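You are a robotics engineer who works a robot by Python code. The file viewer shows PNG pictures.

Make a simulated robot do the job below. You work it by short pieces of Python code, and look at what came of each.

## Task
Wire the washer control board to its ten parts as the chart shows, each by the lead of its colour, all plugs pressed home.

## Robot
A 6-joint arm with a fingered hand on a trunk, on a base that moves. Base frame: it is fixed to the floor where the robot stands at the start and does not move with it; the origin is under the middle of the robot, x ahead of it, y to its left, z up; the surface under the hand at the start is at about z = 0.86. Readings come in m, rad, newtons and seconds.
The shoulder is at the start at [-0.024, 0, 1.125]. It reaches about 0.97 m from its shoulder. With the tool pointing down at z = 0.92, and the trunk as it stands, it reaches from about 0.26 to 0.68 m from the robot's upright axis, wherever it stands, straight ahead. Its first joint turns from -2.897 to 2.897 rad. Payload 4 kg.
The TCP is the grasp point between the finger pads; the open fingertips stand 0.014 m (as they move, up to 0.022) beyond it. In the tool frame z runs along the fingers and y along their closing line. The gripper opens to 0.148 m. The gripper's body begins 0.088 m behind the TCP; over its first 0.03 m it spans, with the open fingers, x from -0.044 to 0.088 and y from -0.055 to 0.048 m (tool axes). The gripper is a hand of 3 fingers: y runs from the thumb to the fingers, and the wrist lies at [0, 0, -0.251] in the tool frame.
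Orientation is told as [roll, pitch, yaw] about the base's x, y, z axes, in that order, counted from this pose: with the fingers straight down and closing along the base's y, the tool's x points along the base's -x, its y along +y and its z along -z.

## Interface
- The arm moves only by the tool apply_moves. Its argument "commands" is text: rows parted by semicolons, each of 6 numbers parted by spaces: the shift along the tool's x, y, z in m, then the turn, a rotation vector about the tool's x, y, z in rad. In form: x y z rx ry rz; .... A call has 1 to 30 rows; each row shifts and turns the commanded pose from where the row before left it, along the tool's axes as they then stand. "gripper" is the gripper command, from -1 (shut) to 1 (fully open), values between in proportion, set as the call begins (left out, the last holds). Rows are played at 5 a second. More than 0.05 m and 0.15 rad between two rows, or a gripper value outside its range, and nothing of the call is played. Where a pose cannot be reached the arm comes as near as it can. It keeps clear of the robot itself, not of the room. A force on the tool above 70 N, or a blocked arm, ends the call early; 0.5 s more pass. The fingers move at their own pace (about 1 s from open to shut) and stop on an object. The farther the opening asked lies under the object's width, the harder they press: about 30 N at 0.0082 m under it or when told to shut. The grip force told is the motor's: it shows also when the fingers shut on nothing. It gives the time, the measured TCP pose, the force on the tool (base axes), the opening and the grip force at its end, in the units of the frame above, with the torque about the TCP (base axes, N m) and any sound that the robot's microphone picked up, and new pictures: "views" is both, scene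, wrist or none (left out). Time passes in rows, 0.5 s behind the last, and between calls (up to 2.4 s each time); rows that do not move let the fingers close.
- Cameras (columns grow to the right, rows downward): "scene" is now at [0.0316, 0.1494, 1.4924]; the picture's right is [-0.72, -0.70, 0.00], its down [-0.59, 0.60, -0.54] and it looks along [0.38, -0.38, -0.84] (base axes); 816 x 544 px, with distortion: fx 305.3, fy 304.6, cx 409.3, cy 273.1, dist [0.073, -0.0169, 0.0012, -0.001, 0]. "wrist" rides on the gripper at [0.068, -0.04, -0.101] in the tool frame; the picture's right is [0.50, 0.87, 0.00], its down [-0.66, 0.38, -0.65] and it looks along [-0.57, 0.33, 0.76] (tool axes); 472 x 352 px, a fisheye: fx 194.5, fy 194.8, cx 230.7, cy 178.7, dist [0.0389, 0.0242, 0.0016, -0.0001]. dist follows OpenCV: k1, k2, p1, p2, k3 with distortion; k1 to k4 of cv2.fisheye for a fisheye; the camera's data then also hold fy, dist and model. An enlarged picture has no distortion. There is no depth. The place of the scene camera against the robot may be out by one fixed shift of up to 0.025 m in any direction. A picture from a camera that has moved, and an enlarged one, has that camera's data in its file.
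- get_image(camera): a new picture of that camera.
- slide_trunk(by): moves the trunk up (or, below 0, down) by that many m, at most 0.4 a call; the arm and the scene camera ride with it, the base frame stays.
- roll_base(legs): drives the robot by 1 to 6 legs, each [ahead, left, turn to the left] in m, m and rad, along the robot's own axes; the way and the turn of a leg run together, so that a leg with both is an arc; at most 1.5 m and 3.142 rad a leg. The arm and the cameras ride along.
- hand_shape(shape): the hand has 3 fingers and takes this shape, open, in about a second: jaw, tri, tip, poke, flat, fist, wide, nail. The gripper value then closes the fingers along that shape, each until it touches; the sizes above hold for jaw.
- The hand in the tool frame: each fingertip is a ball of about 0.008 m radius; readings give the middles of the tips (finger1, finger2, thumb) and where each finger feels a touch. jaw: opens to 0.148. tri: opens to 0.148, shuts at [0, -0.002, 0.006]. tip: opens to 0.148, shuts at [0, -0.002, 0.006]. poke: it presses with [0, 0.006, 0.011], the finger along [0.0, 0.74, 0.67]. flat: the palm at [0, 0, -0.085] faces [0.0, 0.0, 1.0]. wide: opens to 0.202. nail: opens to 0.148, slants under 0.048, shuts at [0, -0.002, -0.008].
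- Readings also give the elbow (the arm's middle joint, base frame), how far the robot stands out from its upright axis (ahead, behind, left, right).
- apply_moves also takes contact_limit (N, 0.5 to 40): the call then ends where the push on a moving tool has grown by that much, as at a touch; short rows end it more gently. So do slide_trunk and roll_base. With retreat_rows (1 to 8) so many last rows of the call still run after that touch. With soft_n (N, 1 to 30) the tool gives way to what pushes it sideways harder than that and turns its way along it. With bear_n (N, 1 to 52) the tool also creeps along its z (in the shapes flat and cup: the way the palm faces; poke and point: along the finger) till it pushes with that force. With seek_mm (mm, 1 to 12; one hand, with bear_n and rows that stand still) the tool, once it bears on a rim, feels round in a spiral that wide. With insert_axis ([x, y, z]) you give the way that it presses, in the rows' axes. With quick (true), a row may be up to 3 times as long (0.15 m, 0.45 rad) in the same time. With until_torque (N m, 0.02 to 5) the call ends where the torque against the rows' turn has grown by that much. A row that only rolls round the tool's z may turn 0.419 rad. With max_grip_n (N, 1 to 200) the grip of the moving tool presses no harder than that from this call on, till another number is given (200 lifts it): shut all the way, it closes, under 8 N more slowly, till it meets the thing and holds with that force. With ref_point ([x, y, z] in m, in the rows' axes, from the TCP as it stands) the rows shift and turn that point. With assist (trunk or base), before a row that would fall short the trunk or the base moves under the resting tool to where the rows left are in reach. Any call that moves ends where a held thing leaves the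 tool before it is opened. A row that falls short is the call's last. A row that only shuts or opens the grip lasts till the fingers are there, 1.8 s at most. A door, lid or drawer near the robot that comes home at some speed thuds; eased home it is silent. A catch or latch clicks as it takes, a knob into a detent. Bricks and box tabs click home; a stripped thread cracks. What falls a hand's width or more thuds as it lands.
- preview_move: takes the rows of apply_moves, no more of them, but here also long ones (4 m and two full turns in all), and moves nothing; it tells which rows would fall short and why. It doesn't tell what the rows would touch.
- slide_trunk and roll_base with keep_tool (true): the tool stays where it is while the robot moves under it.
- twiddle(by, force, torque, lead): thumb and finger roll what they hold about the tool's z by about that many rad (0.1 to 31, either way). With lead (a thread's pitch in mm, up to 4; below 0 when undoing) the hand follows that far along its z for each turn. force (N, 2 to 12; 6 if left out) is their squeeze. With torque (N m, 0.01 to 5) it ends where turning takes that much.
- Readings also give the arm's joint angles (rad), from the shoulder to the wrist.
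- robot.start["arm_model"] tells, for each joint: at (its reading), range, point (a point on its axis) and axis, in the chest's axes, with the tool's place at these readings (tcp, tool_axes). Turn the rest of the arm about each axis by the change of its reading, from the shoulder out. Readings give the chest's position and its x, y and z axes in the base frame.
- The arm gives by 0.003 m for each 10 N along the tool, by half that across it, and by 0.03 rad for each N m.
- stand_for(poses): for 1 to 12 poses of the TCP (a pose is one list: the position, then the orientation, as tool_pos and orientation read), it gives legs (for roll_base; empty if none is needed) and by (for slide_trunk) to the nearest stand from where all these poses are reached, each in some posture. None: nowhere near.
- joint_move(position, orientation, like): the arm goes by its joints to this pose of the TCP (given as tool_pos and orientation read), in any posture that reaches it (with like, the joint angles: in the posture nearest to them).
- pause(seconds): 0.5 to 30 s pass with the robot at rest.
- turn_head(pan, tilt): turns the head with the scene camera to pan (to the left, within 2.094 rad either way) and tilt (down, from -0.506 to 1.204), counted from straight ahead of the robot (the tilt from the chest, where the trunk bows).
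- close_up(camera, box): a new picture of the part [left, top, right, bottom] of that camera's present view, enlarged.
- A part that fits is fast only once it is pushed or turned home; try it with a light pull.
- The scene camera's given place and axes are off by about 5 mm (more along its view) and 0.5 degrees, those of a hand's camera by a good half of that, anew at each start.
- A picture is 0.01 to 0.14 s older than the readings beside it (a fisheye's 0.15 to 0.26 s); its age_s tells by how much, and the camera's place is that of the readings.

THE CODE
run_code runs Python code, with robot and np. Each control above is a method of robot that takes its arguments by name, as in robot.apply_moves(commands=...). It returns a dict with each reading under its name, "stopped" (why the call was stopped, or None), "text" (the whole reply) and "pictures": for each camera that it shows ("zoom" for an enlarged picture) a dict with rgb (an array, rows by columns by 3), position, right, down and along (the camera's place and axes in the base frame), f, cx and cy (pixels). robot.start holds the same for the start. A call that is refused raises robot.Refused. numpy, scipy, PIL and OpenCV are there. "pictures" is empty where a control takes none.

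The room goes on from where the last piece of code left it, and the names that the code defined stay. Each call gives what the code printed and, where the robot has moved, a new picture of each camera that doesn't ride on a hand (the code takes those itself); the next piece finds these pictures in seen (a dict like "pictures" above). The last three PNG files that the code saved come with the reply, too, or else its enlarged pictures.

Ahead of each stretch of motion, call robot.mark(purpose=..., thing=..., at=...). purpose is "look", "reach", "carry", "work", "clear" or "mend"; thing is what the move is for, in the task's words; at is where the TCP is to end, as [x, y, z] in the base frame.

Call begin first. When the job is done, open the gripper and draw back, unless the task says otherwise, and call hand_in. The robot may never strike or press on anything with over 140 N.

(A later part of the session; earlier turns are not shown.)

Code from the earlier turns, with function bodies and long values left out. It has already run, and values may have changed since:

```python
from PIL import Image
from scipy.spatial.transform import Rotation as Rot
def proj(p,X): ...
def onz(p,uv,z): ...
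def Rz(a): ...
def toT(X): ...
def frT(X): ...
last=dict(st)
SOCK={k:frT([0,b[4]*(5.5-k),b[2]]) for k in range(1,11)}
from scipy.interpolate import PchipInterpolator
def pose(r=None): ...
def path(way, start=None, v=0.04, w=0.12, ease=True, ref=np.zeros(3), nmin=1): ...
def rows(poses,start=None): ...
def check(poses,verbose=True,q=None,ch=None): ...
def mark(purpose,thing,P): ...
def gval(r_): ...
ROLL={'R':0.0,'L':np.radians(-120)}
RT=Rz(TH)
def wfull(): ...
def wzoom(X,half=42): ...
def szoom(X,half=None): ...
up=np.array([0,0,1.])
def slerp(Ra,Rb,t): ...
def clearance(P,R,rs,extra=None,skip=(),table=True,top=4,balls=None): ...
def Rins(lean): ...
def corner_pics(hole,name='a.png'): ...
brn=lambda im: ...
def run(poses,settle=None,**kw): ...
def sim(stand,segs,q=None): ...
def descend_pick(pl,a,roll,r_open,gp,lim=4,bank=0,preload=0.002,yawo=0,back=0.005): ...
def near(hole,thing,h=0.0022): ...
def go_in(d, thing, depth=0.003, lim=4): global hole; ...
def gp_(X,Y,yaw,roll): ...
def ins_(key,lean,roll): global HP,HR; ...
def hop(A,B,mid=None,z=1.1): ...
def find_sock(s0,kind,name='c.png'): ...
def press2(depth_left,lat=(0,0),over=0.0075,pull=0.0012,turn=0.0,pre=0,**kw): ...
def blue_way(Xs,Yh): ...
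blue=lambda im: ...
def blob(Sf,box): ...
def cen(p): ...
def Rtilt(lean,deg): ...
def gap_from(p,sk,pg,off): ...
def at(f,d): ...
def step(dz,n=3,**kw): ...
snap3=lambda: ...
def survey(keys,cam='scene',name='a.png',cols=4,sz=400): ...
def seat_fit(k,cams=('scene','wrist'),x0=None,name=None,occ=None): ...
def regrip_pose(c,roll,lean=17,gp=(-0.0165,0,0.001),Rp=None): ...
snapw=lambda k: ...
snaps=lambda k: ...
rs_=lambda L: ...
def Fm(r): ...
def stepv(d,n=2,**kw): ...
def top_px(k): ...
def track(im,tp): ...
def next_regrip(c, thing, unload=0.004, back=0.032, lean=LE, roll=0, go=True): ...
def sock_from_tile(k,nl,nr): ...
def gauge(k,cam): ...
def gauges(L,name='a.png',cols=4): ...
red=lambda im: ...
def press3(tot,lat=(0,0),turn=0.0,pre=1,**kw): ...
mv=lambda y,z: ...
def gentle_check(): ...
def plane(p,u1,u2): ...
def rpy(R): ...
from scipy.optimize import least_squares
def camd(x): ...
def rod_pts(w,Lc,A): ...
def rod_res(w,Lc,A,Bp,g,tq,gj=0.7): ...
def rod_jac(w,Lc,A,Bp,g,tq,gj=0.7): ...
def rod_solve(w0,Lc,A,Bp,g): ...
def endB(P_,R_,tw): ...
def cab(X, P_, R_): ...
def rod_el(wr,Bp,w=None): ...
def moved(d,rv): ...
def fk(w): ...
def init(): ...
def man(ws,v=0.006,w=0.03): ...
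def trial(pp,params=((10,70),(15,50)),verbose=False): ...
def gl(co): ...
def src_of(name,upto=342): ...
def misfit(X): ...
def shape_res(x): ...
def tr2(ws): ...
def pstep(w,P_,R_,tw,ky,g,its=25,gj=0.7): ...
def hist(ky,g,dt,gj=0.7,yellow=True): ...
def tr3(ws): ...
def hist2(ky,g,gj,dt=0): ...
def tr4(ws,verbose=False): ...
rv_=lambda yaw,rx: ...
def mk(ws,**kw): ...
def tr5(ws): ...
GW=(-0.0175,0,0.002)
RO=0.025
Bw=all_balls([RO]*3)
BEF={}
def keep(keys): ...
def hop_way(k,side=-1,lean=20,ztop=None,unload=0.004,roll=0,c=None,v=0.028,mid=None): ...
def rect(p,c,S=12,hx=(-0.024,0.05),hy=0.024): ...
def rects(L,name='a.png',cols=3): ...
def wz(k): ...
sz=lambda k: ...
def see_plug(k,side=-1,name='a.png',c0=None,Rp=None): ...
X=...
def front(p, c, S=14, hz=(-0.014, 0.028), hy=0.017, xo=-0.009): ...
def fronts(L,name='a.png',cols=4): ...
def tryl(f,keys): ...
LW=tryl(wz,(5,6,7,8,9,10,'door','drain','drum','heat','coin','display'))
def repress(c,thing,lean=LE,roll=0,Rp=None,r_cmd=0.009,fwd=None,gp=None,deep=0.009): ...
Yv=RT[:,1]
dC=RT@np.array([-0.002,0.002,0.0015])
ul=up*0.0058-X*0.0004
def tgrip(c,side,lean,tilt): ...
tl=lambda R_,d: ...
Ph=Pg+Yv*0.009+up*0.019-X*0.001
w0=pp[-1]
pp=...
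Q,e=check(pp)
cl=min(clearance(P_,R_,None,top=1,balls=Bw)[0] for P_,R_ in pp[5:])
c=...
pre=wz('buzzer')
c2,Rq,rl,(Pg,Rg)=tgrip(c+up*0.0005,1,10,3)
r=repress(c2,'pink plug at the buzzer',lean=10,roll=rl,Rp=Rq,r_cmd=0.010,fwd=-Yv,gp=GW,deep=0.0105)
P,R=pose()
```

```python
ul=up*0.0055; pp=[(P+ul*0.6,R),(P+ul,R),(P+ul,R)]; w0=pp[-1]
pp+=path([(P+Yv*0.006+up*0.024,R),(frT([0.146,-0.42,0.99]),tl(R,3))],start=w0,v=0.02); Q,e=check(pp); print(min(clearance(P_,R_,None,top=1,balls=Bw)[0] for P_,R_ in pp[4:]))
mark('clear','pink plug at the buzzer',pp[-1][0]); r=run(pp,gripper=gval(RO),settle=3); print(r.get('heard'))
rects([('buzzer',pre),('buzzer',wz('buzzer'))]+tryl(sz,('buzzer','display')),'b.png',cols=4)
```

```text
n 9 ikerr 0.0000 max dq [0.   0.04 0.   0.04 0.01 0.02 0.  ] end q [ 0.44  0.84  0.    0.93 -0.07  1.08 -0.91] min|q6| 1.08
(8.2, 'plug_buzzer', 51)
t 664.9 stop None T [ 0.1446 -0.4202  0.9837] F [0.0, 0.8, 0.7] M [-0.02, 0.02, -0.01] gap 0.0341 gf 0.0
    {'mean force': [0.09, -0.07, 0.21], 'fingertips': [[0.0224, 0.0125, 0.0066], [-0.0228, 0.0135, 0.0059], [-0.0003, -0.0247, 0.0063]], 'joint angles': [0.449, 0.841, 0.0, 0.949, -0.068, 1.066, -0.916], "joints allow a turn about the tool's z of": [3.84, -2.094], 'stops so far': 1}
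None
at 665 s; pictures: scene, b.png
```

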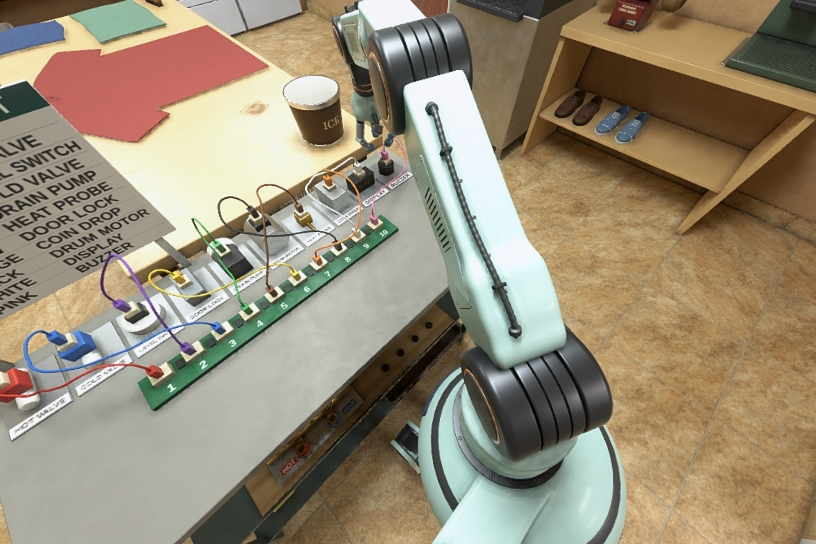

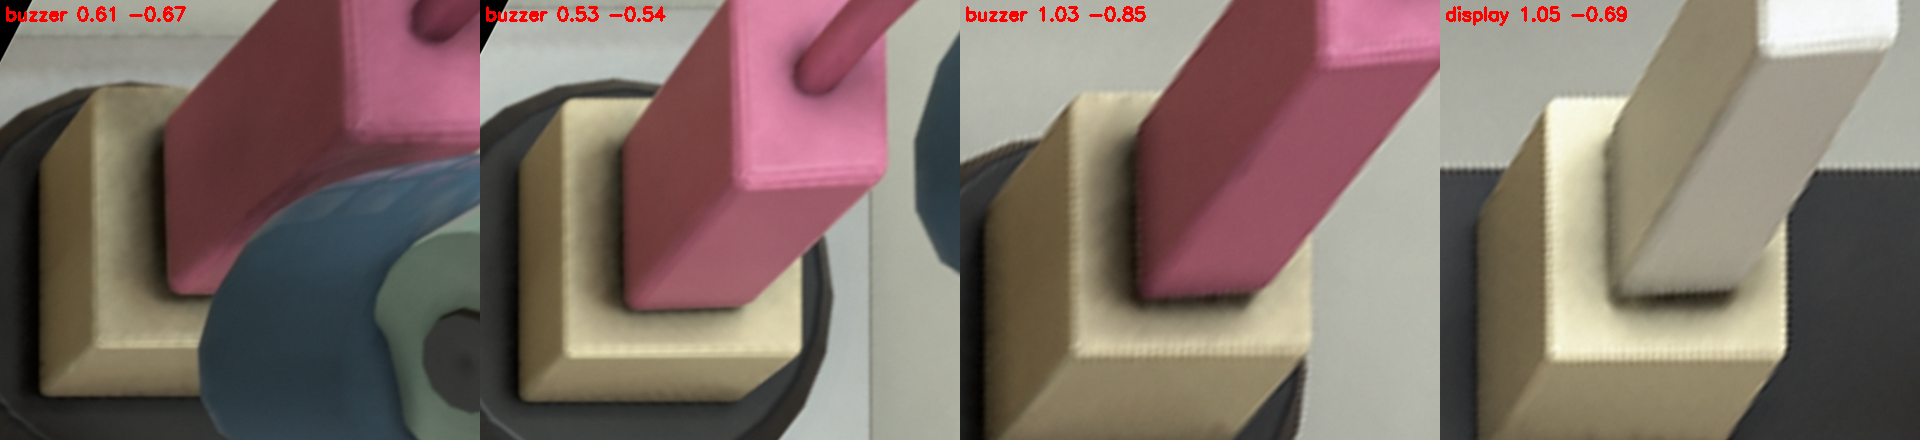

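```python
P,R=pose(); c2,Rq,rl,(Pg,Rg)=tgrip(SOCK['display']+RT@np.array([-0.0005,0.002,0.0015]),-1,10,7); Ph=Pg-Yv*0.010+up*0.018-X*0.001
pp=path([(frT([0.144,-0.395,1.005]),slerp(R,Rg,0.45)),(Ph-Yv*0.004+up*0.035-X*0.003,slerp(R,Rg,0.97)),(Ph,Rg)],v=0.022,w=0.135)
Q,e=check(pp); cl=min(clearance(P_,R_,None,top=1,balls=Bw)[0] for P_,R_ in pp); print(cl)
r=robot.preview_move(commands='; '.join(rows(pp)[:30])); print(r['text'][:100])
if e<0.002 and cl[0]>4 and 'every row' in r['text']:
    mark('mend','white plug at the display',Pg); r=run(pp,settle=3); print(r.get('heard'))
    pre=wz('display'); rects([('display',pre)],'b.png',cols=1); c=see_plug('display',-1)
```

```text
n 12 ikerr 0.0000 max dq [0.01 0.03 0.   0.05 0.05 0.05 0.15] end q [ 0.49  0.93  0.    0.84  0.29  1.23 -2.16] min|q6| 1.06
(8.4, 'plug_display', 25)
every row is in reach
fingertips at the last pose, as now bent (base frame): [[0.606, -0.665, 0.954]
t 668.0 stop None T [ 0.1526 -0.3694  0.961 ] F [-0.1, -0.1, 0.3] M [0.01, -0.02, 0.02] gap 0.0341 gf 0.0
    {'mean force': [0.15, -0.05, 0.07], 'fingertips': [[0.0224, 0.0125, 0.0066], [-0.0228, 0.0135, 0.0059], [-0.0003, -0.0247, 0.0063]], 'joint angles': [0.492, 0.946, 0.0, 0.815, 0.29, 1.251, -2.149], "joints allow a turn about the tool's z of": [5.061, -0.873], 'stops so far': 1}
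None
score 28 shift [-0.0326  0.6845 -0.2598] tilt [-0.6 -1.3  1.6]
at 668 s; pictures: scene, b.png, a.png
```

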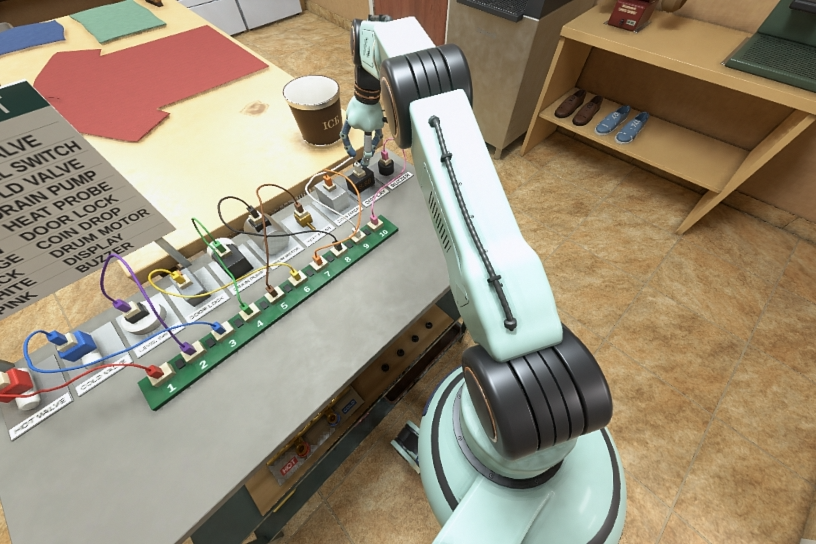

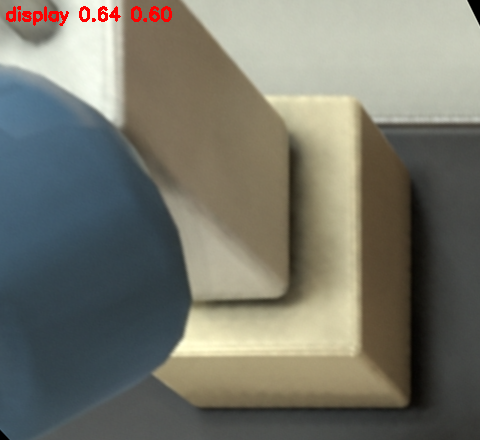

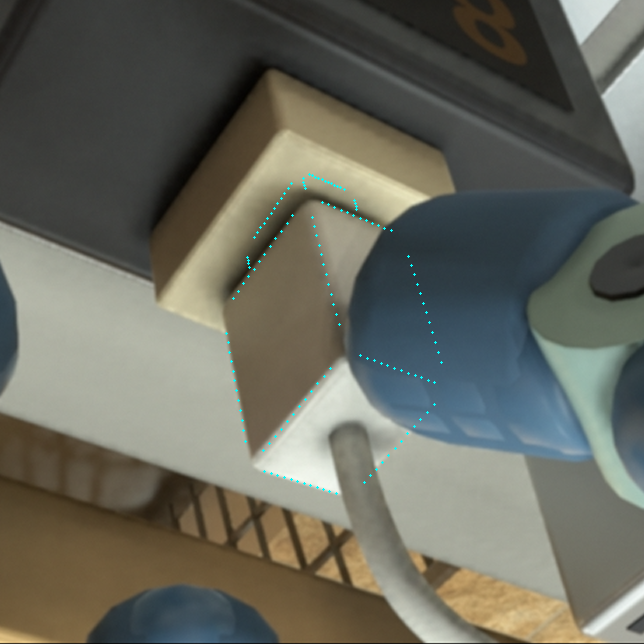

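```python
exec(src_of('repress',700).replace("r=run([(Pg,Rg)]*3,gripper","r=run([pose()]*3,gripper"))
c2,Rq,rl,(Pg,Rg)=tgrip(c+up*0.0005+Yv*0.0012,-1,10,7)
r=repress(c2,'white plug at the display',lean=10,roll=rl,Rp=Rq,r_cmd=0.010,fwd=Yv,gp=GW,deep=0.0105)
P,R=pose(); print([None if t is None else (toT(P+R@np.array(t))-toT(c)).round(4) for t in last['touch']]); rects([('display',pre),('display',wz('display'))],'b.png',cols=2)
```

```text
t 669.3 stop None T [ 0.15   -0.3603  0.9418] F [-0.4, 0.1, 0.5] M [0.01, 0.01, -0.02] gap 0.0341 gf 0.0
    {'fingertips': [[0.0224, 0.0125, 0.0066], [-0.0228, 0.0135, 0.0059], [-0.0003, -0.0247, 0.0063]], 'joint angles': [0.48, 0.93, 0.0, 0.901, 0.293, 1.173, -2.157], "joints allow a turn about the tool's z of": [5.061, -0.698], 'stops so far': 1}
t 671.4 stop None T [ 0.1508 -0.359   0.9405] F [1.2, 3.2, -0.4] M [0.04, -0.04, 0.0] gap 0.0149 gf 16.0
    {'mean force': [0.55, 1.27, -0.12], 'fingertips': [[0.0138, 0.004, 0.0046], [-0.0147, 0.0066, 0.0043], [0.0007, -0.0036, 0.0]], 'touch': [[0.0079, 0.0038, 0.0054], [-0.0095, 0.0059, 0.0045], [-0.0002, 0.0017, 0.001]], 'joint angles': [0.478, 0.932, 0.0, 0.899, 0.295, 1.173, -2.155], "joints allow a turn about the tool's z of": [5.061, -0.698], 'stops so far': 1}
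touch [array([-0.0106, -0.0064,  0.0136]), array([ 0.0065, -0.0045,  0.017 ]), array([-0.0031, -0.0092,  0.0186])] F [ 0.1952  1.3701 -0.12  ]
t 673.0 stop None T [ 0.152  -0.3591  0.9391] F [-1.2, 2.7, 15.5] M [0.14, 0.04, 0.01] gap 0.0158 gf 16.3
    {'mean force': [-0.02, 2.03, 15.56], 'fingertips': [[0.0129, 0.0037, 0.0036], [-0.0147, 0.0066, 0.0043], [-0.0006, -0.0022, 0.0004]], 'touch': [[0.0075, 0.0047, 0.0072], [-0.0104, 0.0062, 0.0045], [0.0001, 0.0021, 0.0012]], 'joint angles': [0.478, 0.942, 0.0, 0.89, 0.298, 1.171, -2.159], "joints allow a turn about the tool's z of": [5.061, -0.698], 'stops so far': 1}
F [-0.5552  1.9527 15.56  ] sunk [ 0.0012 -0.0002 -0.0014] None
[array([-0.0067, -0.0042,  0.0113]), array([ 0.0107, -0.0032,  0.0164]), array([-0.    , -0.0078,  0.0176])]
at 673 s; pictures: scene, b.png
```

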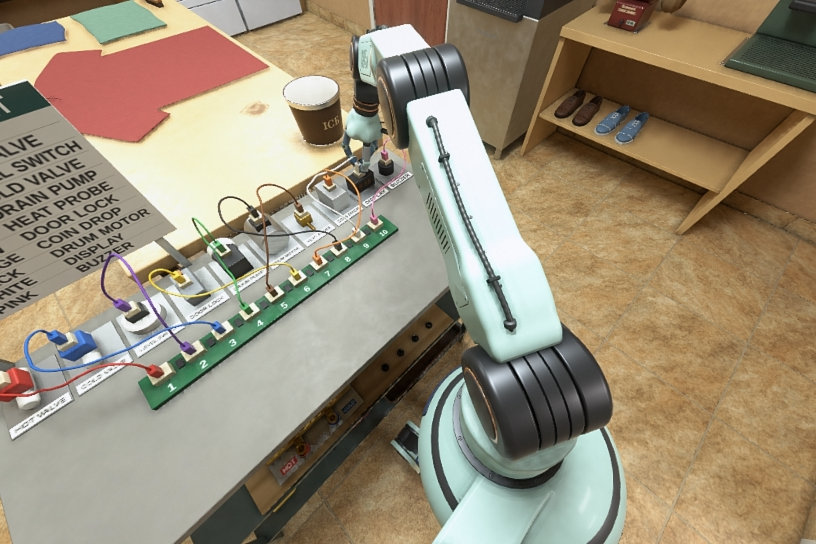

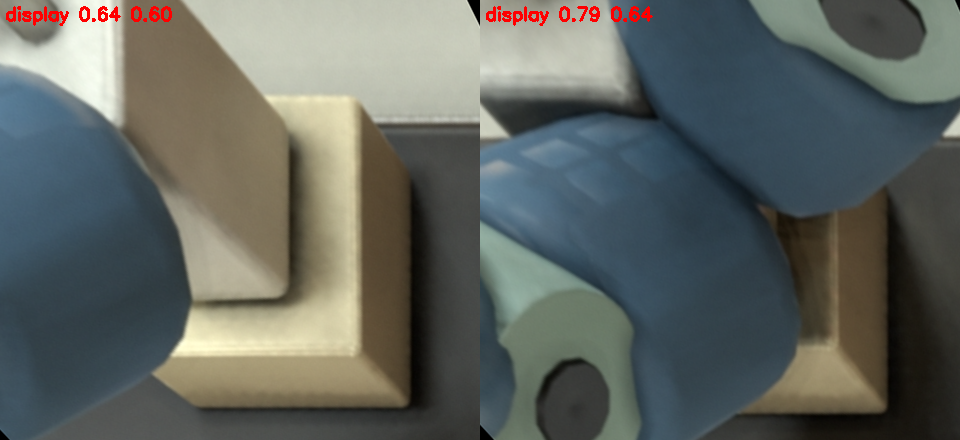

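```python
ul=up*0.0068+Yv*0.0003; pp=[(P+ul*0.6,R),(P+ul,R),(P+ul,R)]; w0=pp[-1]
pp+=path([(P-Yv*0.007+up*0.026,R),(frT([0.145,-0.368,1.015]),tl(R,3))],start=w0,v=0.022); Q,e=check(pp); print(min(clearance(P_,R_,None,top=1,balls=Bw)[0] for P_,R_ in pp[4:]))
mark('clear','white plug at the display',pp[-1][0]); r=run(pp,gripper=gval(RO),settle=3); print(r.get('heard'))
rects([('display',pre),('display',wz('display'))]+tryl(sz,('display','coin','buzzer',9)),'b.png',cols=3)
psA=szoom(frT([0.11,-0.04,0.99]),75); Image.fromarray(psA['rgb']).resize((1632,1084),Image.BICUBIC).save('c.png')
try:
    pwA=wzoom(frT([0.11,-0.06,0.99]),70); Image.fromarray(pwA['rgb']).resize((944,944),Image.BICUBIC).save('a.png')
except Exception as e: print(e)
```

```text
n 9 ikerr 0.0000 max dq [0.01 0.04 0.   0.03 0.01 0.03 0.01] end q [ 0.51  0.82  0.    0.92  0.32  1.23 -2.18] min|q6| 1.17
(9.2, 'plug_display', 25)
t 675.5 stop None T [ 0.1422 -0.3676  1.0051] F [-0.9, 1.1, -0.1] M [0.02, -0.01, -0.01] gap 0.0346 gf 0.1
    {'mean force': [-0.34, 0.0, -0.04], 'fingertips': [[0.0228, 0.0114, 0.0061], [-0.0214, 0.0123, 0.006], [0.0002, -0.0244, 0.0062]], 'joint angles': [0.511, 0.817, 0.0, 0.946, 0.323, 1.204, -2.189], "joints allow a turn about the tool's z of": [5.061, -0.698], 'stops so far': 1}
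None
at 676 s; pictures: scene, b.png, c.png, a.png
```

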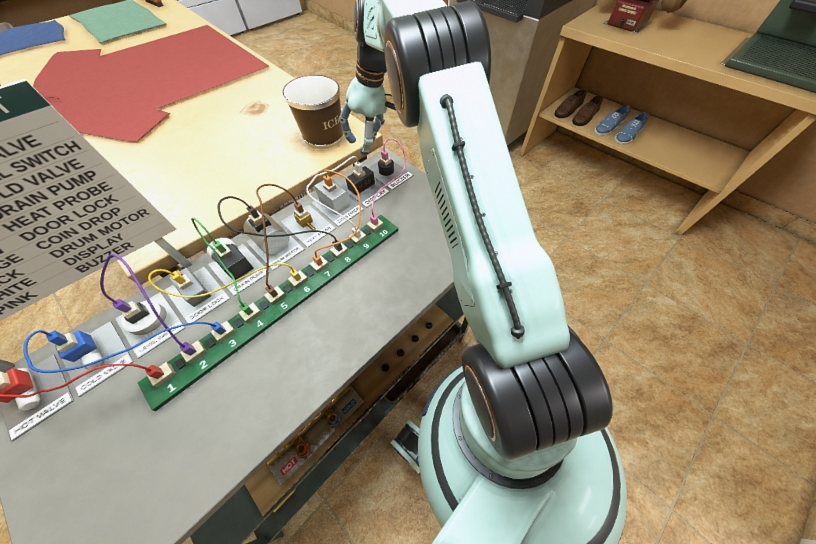

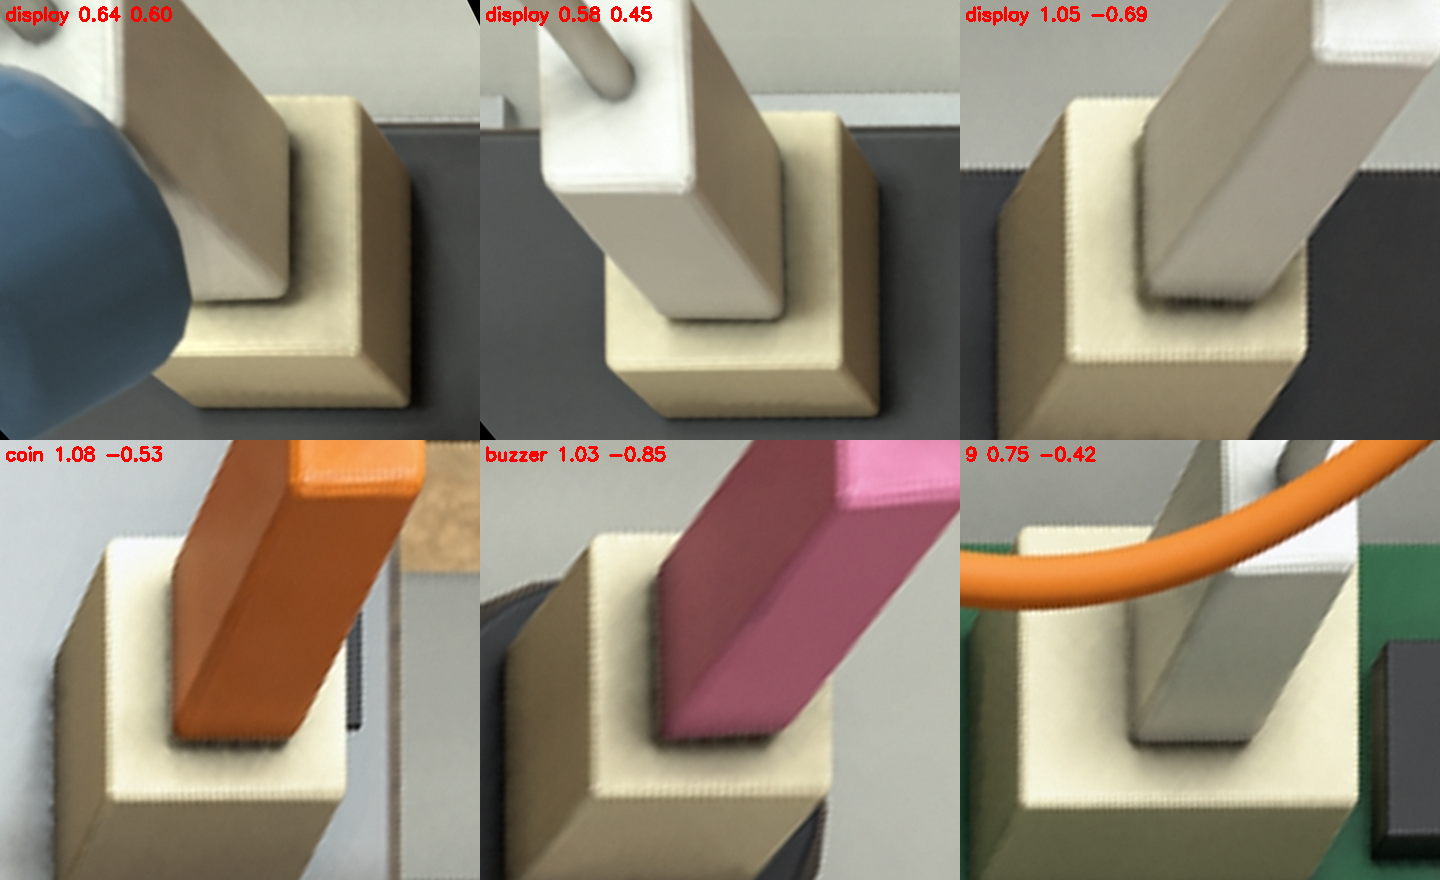

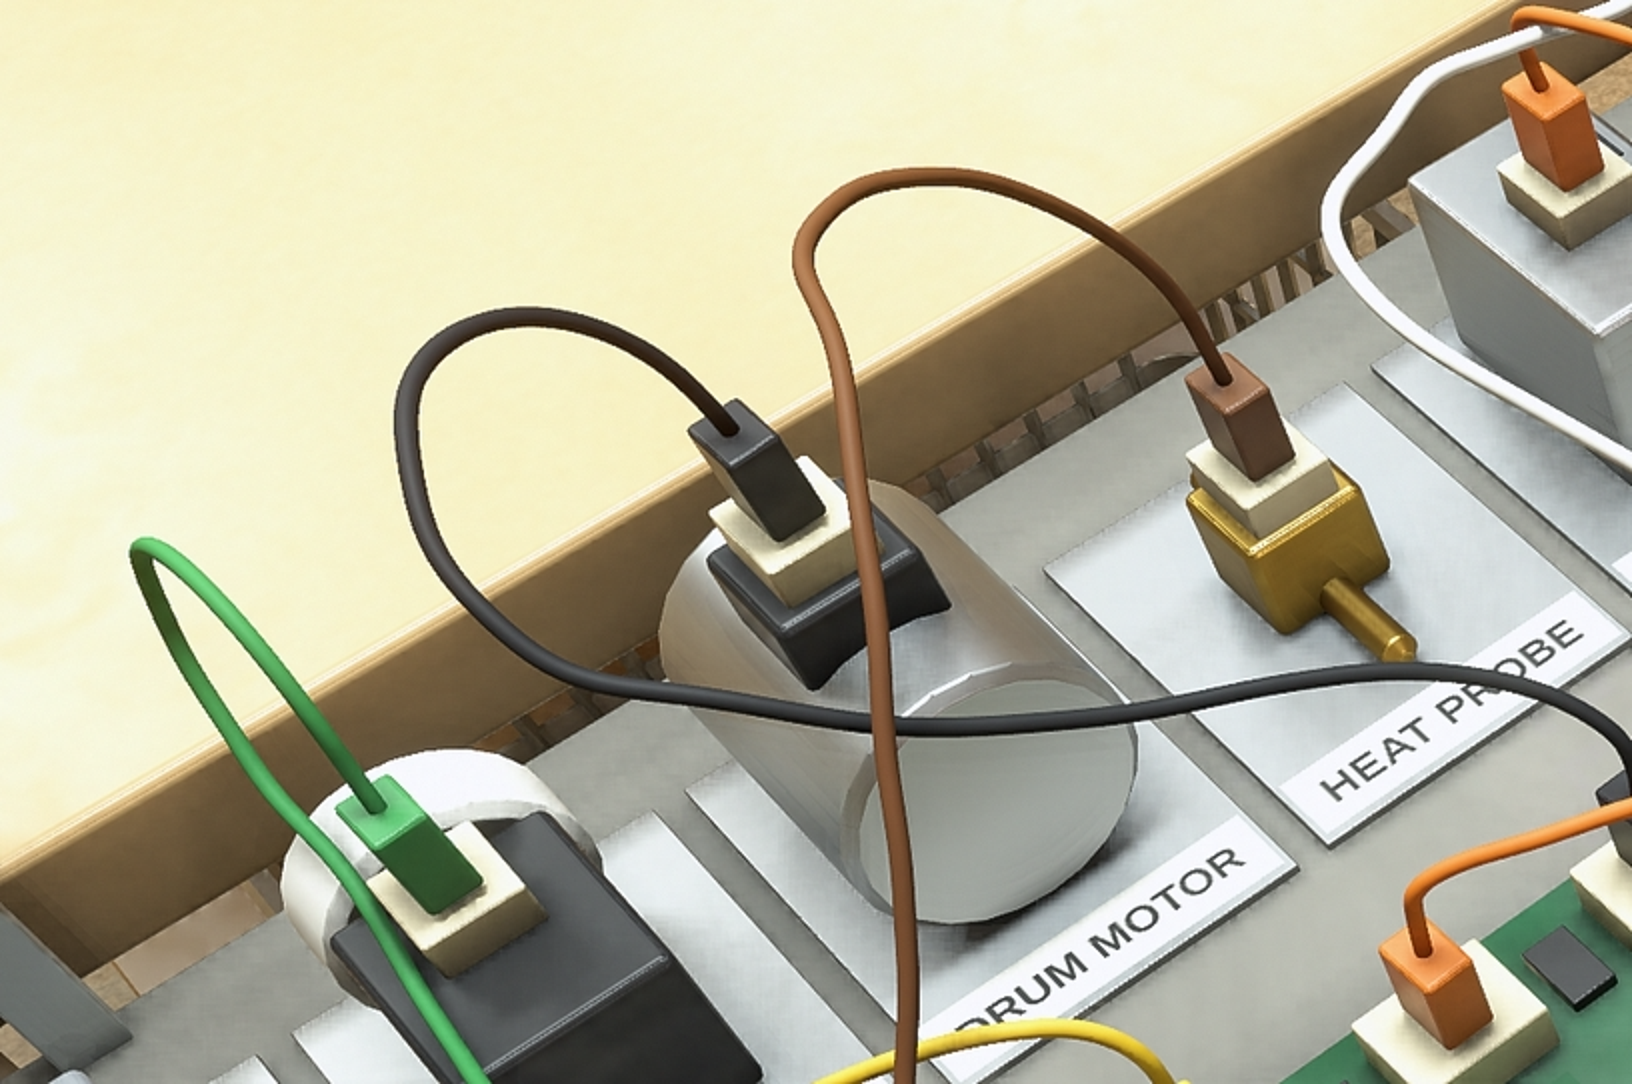

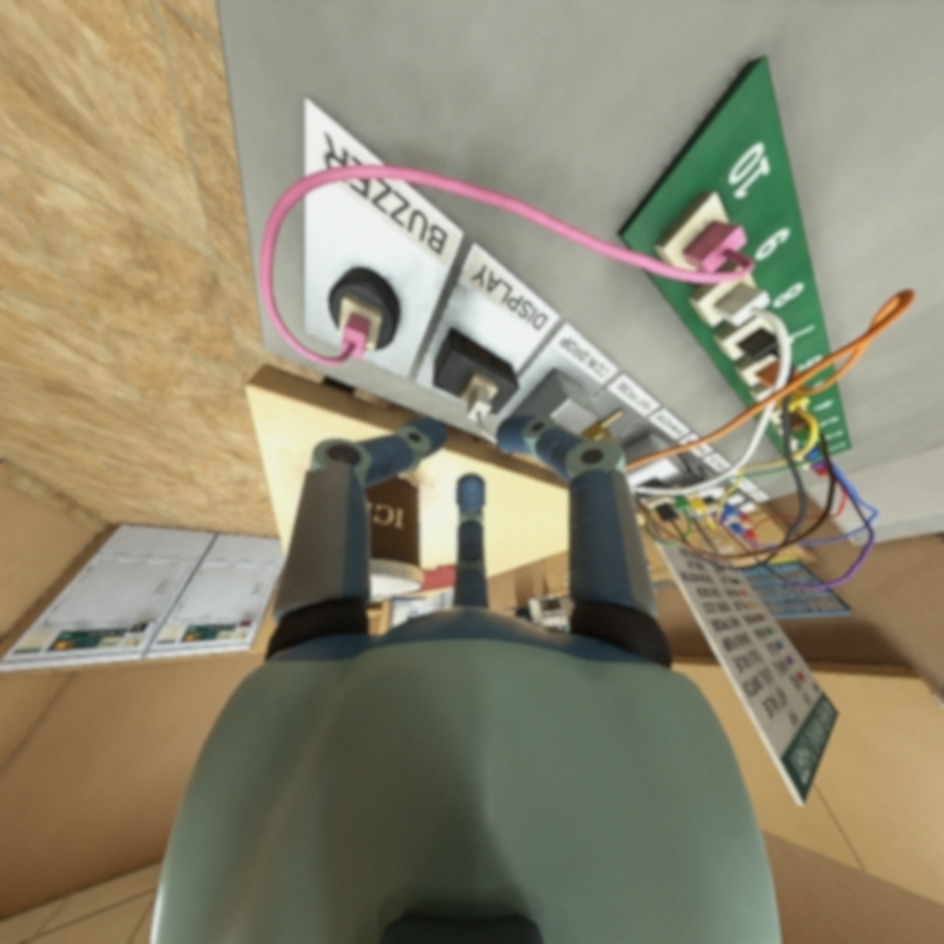

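```python
pb=robot.close_up(camera='scene',box=[310,75,490,215])['pictures']['zoom']; print(pb['rgb'].shape)
Rd=Rz(-0.014); pB=dict(pb,position=np.array(BEF['drum'][0]['position']),right=Rd@np.array(pb['right']),down=Rd@np.array(pb['down']),along=Rd@np.array(pb['along']))
Kp=np.array([SOCK['heat']+up*0.025,SOCK['drum']+up*0.025,SOCK[8]+up*0.025,SOCK[7]+up*0.025]); Ku=np.array([(649,518),(415,503),(939,748),(824,830)])/2
def adj(p,x): 
    Rr=Rot.from_rotvec(x).as_matrix(); return dict(p,right=Rr@p['right'],down=Rr@p['down'],along=Rr@p['along'])
o=least_squares(lambda x:(proj(adj(pB,x),Kp)-Ku).ravel(),np.zeros(3)); pB=adj(pB,o.x); print(o.fun.round(1))
def tri_curve(uA,uB,pA=psA,pB_=pB):
    uB=np.array(uB,float)/2; cb=PchipInterpolator(np.arange(len(uB)),uB)(np.linspace(0,len(uB)-1,400)); out=[]; j0=0
    for u in np.array(uA,float)/2:
        zs=np.linspace(0.9,1.13,231); Xs=np.array([onz(pA,u[None],z)[0] for z in zs]); D=np.linalg.norm(proj(pB_,Xs)[:,None]-cb[None],axis=2); D=D+abs(np.arange(400)-j0-25)[None]*0.02+(np.arange(400)<j0)[None]*50
        i,j=np.unravel_index(D.argmin(),D.shape); j0=j; out.append(Xs[i])
    return np.array(out)
BR=tri_curve([(1222,378),(1170,285),(1070,212),(940,177),(840,200),(803,260),(840,370),(862,520),(882,720),(900,900)],[(645,515),(630,440),(590,370),(530,330),(510,355),(545,400),(570,480),(582,600),(583,760)])
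BL=tri_curve([(730,428),(650,355),(530,317),(430,355),(406,440),(460,585),(600,683),(850,717),(1100,718),(1400,670),(1580,710)],[(410,500),(385,430),(330,388),(310,410),(340,490),(400,550),(500,580),(600,610),(800,625),(900,660),(937,740)])
print(np.array([toT(x) for x in BR]).round(3).T); print(np.array([toT(x) for x in BL]).round(3).T)
```

```text
(542, 816, 3)
[-0.7  0.3  0.8 -0.1  0.6 -0.3 -0.6  0.1]
[[ 0.15   0.152  0.148  0.141  0.122  0.113  0.083  0.057  0.036  0.022]
 [-0.148 -0.146 -0.131 -0.107 -0.083 -0.069 -0.059 -0.044 -0.025 -0.008]
 [ 0.935  0.964  0.998  1.027  1.048  1.048  1.047  1.037  1.013  0.986]]
[[ 0.153  0.148  0.143  0.115  0.111  0.081  0.045  0.027  0.006  0.011  0.005]
 [-0.048 -0.041 -0.025 -0.004  0.008  0.017  0.011 -0.019 -0.054 -0.113 -0.144]
 [ 0.989  1.018  1.043  1.067  1.057  1.049  1.047  1.027  1.015  0.975  0.941]]
at 676 s; pictures: 1967_zoom.png
```

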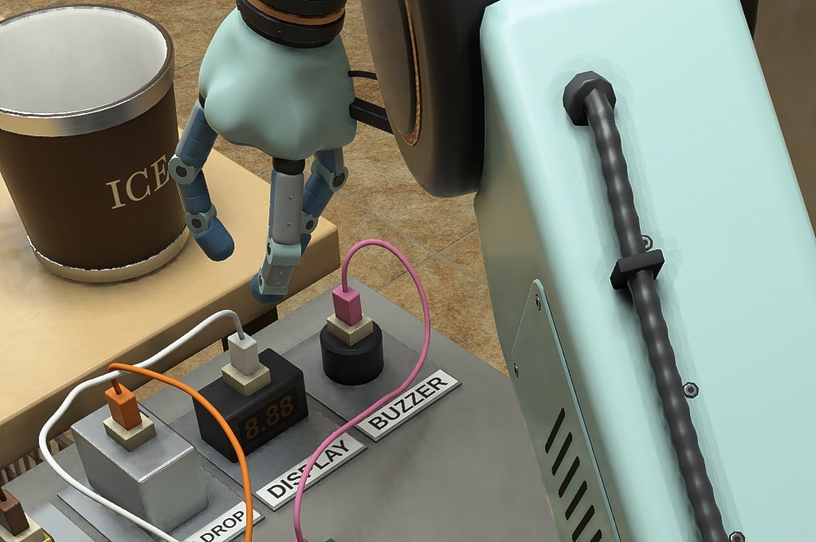

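```python
dens=lambda C:PchipInterpolator(np.arange(len(C)),C)(np.linspace(0,len(C)-1,80))
GRN=np.array([frT(x) for x in ((0.153,0.05,0.95),(0.152,0.052,1.0),(0.135,0.06,1.05),(0.10,0.065,1.065),(0.06,0.07,1.04),(0.03,0.075,0.99),(0.005,0.088,0.94))])
CAB={'brown':dens(BR),'black':dens(BL),'green':dens(GRN)}
def cabcl(P_,R_,B=Bw):
    C=P_+B[:,:3]@R_.T; return {k:round(float((np.linalg.norm(C[:,None]-v[None],axis=2)-B[:,3:4]).min()*1000-1.6)) for k,v in CAB.items()}
def ggrip(c,side,lean,tilt,yaw,rl):
    Rp=Rins(side); Rq=Rz(np.radians(yaw))@Rot.from_rotvec(-RT[:,1]*np.radians(tilt)).as_matrix()@Rp; c2=c+(Rp-Rq)@np.array(GW); return c2,Rq,regrip_pose(c2,rl,lean,GW,Rp=Rq)
res=[]
for side,rl in ((-1,0),(1,ROLL['L'])):
    for lean in (0,8,16,26,35):
        for tilt in (-10,-5,0,5):
            for yaw in (-10,0,10):
                _,_,(Pg,Rg)=ggrip(SOCK['drum']+up*0.0015,side,lean,tilt,yaw,rl); cs=[cabcl(Pg+up*h+Yv*side*d,Rg) for h,d in ((-0.003,0),(0.018,0.008),(0.04,0.01),(0.06,0.01))]
                res.append((min(x['brown'] for x in cs),min(x['black'] for x in cs),min(x['green'] for x in cs),side,lean,tilt,yaw,clearance(Pg-up*0.003,Rg,None,top=1,balls=Bw,skip=('plug_drum',))[0][:2]))
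for side in (-1,1):
    for x in sorted([x for x in res if x[3]==side],key=lambda x:-(min(x[0],8)+0.5*min(x[1],8)))[:6]: print(x)
```

```text
(4, 10, 80, -1, 0, -10, 10, (4.1, 'drum_s'))
(3, 9, 82, -1, 0, -10, 0, (4.5, 'drum_s'))
(3, 11, 80, -1, 0, -5, 10, (5.9, 'drum_s'))
(2, 11, 80, -1, 0, 0, 10, (7.6, 'drum_s'))
(2, 10, 83, -1, 8, -10, 10, (4.5, 'drum_s'))
(1, 12, 84, -1, 0, -5, 0, (6.3, 'drum_s'))
(8, 6, 27, 1, 8, -10, -10, (4.5, 'drum_s'))
(8, 6, 24, 1, 8, -5, -10, (6.3, 'drum_s'))
(9, 6, 21, 1, 8, 0, -10, (8.1, 'drum_s'))
(9, 6, 18, 1, 8, 5, -10, (6.9, 'drum_s'))
(9, 6, 12, 1, 16, -10, 0, (5.5, 'drum_s'))
(14, 6, 7, 1, 16, -5, -10, (6.8, 'drum_s'))
at 676 s; pictures: none, as the robot has not moved
```

```python
P,R=pose(); rl=ROLL['L']; GA=(1,10,0,-8,rl)
c2,Rq,(Pg,Rg)=ggrip(SOCK['drum']+RT@np.array([-0.0005,0.001,0.0015]),*GA); Ph=Pg+Yv*0.008+up*0.018
pp=path([(frT([0.14,-0.33,1.07]),slerp(R,Rg,0.2)),(frT([0.148,-0.13,1.11]),slerp(R,Rg,0.8)),(Ph+up*0.082+Yv*0.002,Rg),(Ph+up*0.035+Yv*0.002,Rg),(Ph,Rg)],v=0.032,w=0.135)
Q,e=check(pp); cl=min(clearance(P_,R_,None,top=1,balls=Bw)[0] for P_,R_ in pp); print(cl,[cabcl(*x) for x in pp[-9:]])
r=robot.preview_move(commands='; '.join(rows(pp)[:30])); print(r['text'][:100])
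if e<0.002 and cl[0]>4 and 'every row' in r['text']:
    mark('mend','black plug at the drum motor',Pg); r=run(pp,settle=3); print(r.get('heard'))
    pre=wz('drum'); rects([('drum',pre)],'b.png',cols=1); c=see_plug('drum',1)
    Wf=wfull(); Image.fromarray(Wf['rgb']).resize((944,704),Image.BICUBIC).save('c.png')
```

```text
n 17 ikerr 0.0000 max dq [0.07 0.06 0.   0.08 0.06 0.09 0.2 ] end q [-0.17  0.78  0.    0.98 -0.19  1.31 -0.14] min|q6| 1.19
(8.2, 'plug_drum', 51) [{'brown': 64, 'black': 108, 'green': 176}, {'brown': 50, 'black': 83, 'green': 148}, {'brown': 48, 'black': 58, 'green': 117}, {'brown': 41, 'black': 34, 'green': 82}, {'brown': 42, 'black': 26, 'green': 59}, {'brown': 32, 'black': 15, 'green': 47}, {'brown': 17, 'black': 6, 'green': 31}, {'brown': 15, 'black': 9, 'green': 22}, {'brown': 12, 'black': 11, 'green': 19}]
every row is in reach
fingertips at the last pose, as now bent (base frame): [[0.724, -0.334, 0.997]
t 679.6 stop None T [ 0.1524 -0.0305  1.0067] F [-0.8, 0.0, 0.3] M [-0.01, 0.01, 0.04] gap 0.0346 gf 0.1
    {'mean force': [0.1, 0.26, 0.03], 'fingertips': [[0.0217, 0.0127, 0.0062], [-0.0214, 0.0123, 0.006], [0.0002, -0.0244, 0.0062]], 'joint angles': [-0.171, 0.775, 0.0, 0.984, -0.192, 1.311, -0.152], "joints allow a turn about the tool's z of": [3.142, -2.793], 'stops so far': 1}
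None
score 28 shift [-0.8945  0.3747 -2.4731] tilt [-1.2  3.8  2.4]
at 680 s; pictures: scene, b.png, a.png, c.png
```

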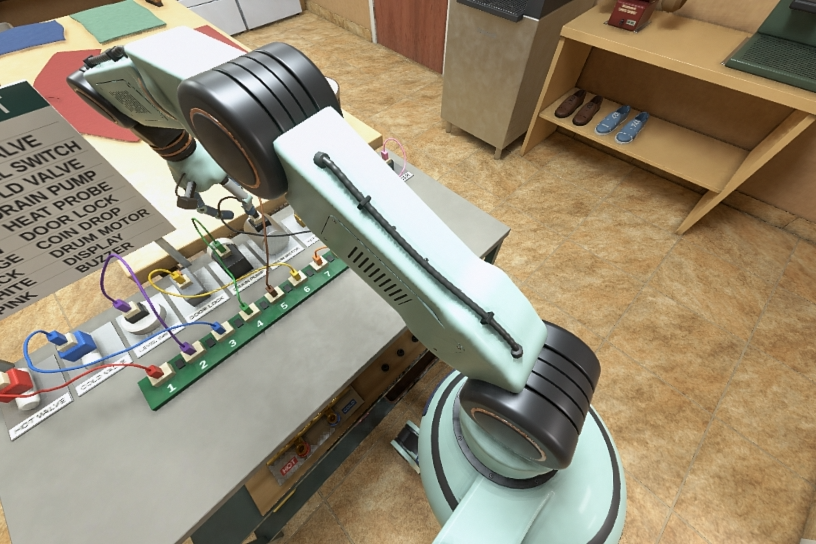

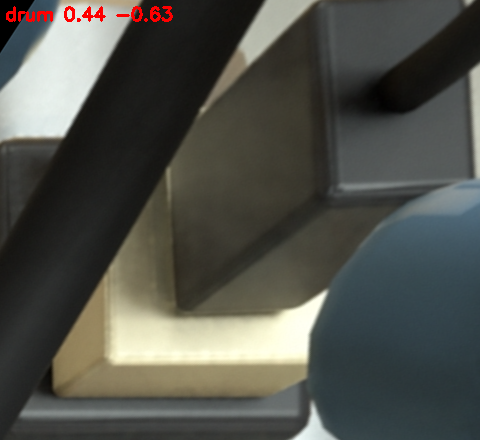

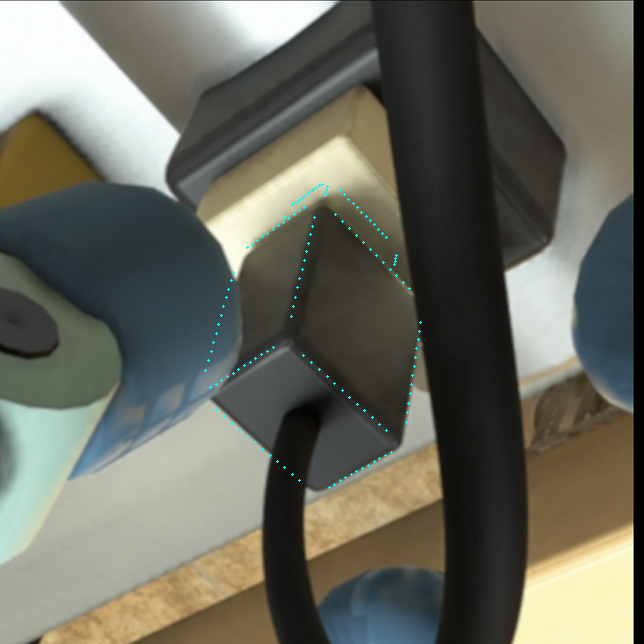

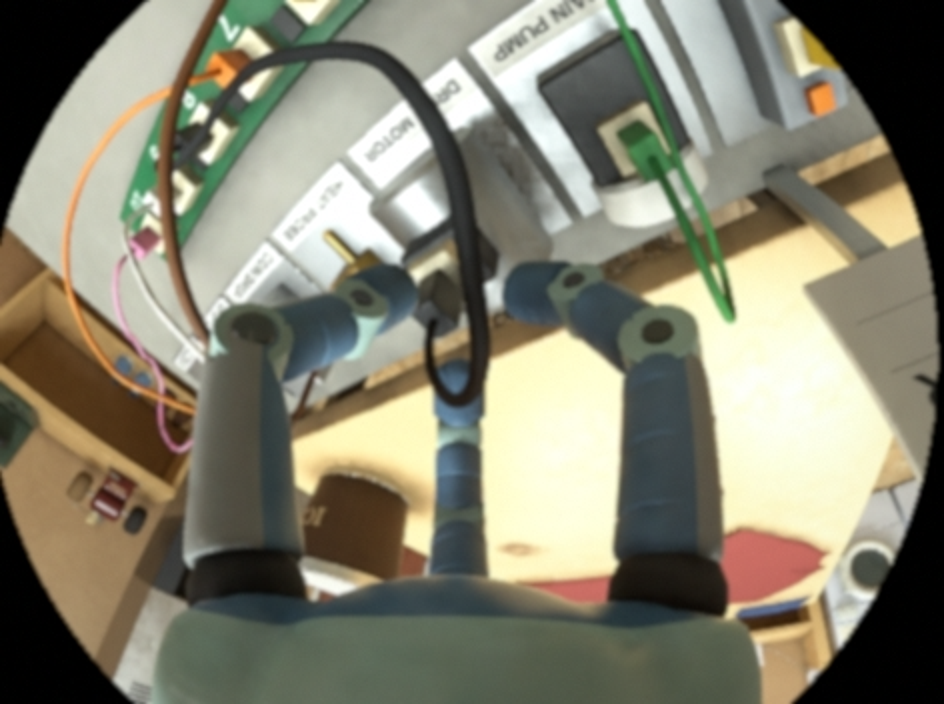

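```python
c=SOCK['drum']+RT@np.array([-0.0007,0.0003,0.002]); c2,Rq,(Pg,Rg)=ggrip(c,*GA)
r=repress(c2,'black plug at the drum motor',lean=10,roll=rl,Rp=Rq,r_cmd=0.010,fwd=-Yv*0.6,gp=GW,deep=0.0102)
P,R=pose(); print([None if t is None else (toT(P+R@np.array(t))-toT(c)).round(4) for t in last['touch']])
```

```text
t 681.0 stop None T [ 0.1552 -0.0381  0.9876] F [-0.1, 0.4, -0.1] M [-0.01, -0.01, -0.01] gap 0.0346 gf 0.1
    {'fingertips': [[0.0217, 0.0127, 0.0062], [-0.0214, 0.0123, 0.006], [0.0002, -0.0244, 0.0062]], 'joint angles': [-0.157, 0.796, 0.0, 1.004, -0.194, 1.272, -0.148], "joints allow a turn about the tool's z of": [3.142, -2.793], 'stops so far': 1}
t 682.6 stop None T [ 0.1546 -0.0394  0.9848] F [-1.5, -0.9, -0.7] M [0.0, 0.03, -0.01] gap 0.0181 gf 11.3
    {'mean force': [0.04, -0.45, 0.2], 'fingertips': [[0.0021, 0.0007, 0.0018], [-0.0131, 0.0103, 0.0055], [0.0004, -0.0161, 0.0051]], 'touch': [[-0.004, 0.0001, 0.0012], [-0.0114, 0.004, 0.0052], [-0.0011, -0.0106, 0.0049]], 'joint angles': [-0.157, 0.796, 0.0, 1.005, -0.194, 1.272, -0.148], "joints allow a turn about the tool's z of": [3.142, -2.793], 'stops so far': 1}
touch [array([0.0047, 0.0056, 0.018 ]), array([ 0.011 , -0.0004,  0.0148]), array([-0.0064,  0.0038,  0.0149])] F [ 0.1574 -0.4235  0.2   ]
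t 684.2 stop None T [ 0.155  -0.0374  0.9846] F [-1.1, -0.9, 13.1] M [-0.11, 0.07, 0.0] gap 0.0183 gf 16.3
    {'mean force': [-1.88, -0.34, 13.33], 'fingertips': [[0.0018, 0.0006, 0.0003], [-0.0136, 0.0088, 0.0037], [0.0004, -0.0161, 0.0051]], 'touch': [[-0.0035, -0.0012, 0.0009], [-0.011, 0.0045, 0.0056], [-0.0024, -0.0126, 0.0034]], 'joint angles': [-0.159, 0.799, 0.0, 1.005, -0.197, 1.264, -0.145], "joints allow a turn about the tool's z of": [3.142, -2.793], 'stops so far': 1}
F [-1.7235 -0.8243 13.33  ] sunk [ 0.0004  0.002  -0.0002] None
[array([0.0035, 0.0077, 0.0182]), array([0.0114, 0.002 , 0.0142]), array([-0.0076,  0.0041,  0.0165])]
at 684 s; pictures: scene
```

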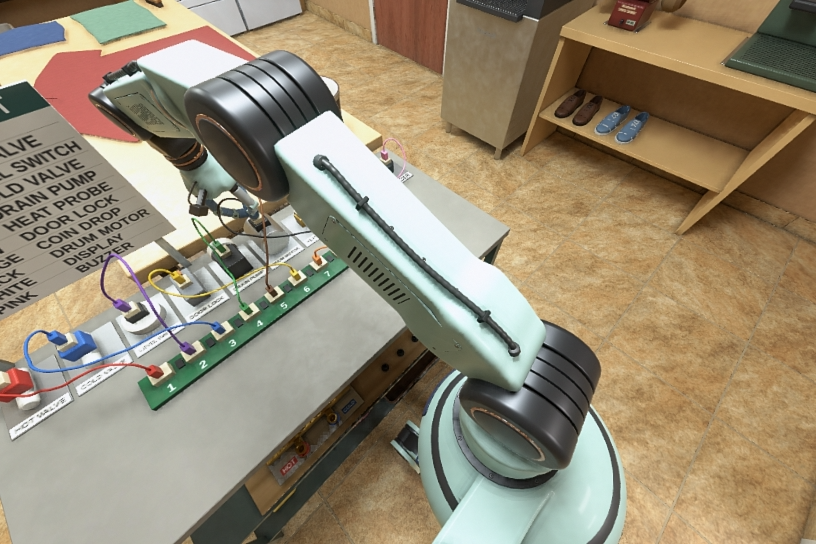

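```python
Wf=wfull(); Image.fromarray(Wf['rgb']).resize((1416,1056),Image.BICUBIC).save('c.png')
LW_=dict(LW); p=LW_['drain']; print(p['rgb'].shape)
Image.fromarray(szoom(frT([0.1,0.08,0.98]),70)['rgb']).save('a.png')
```

```text
(472, 472, 3)
at 684 s; pictures: c.png, a.png
```

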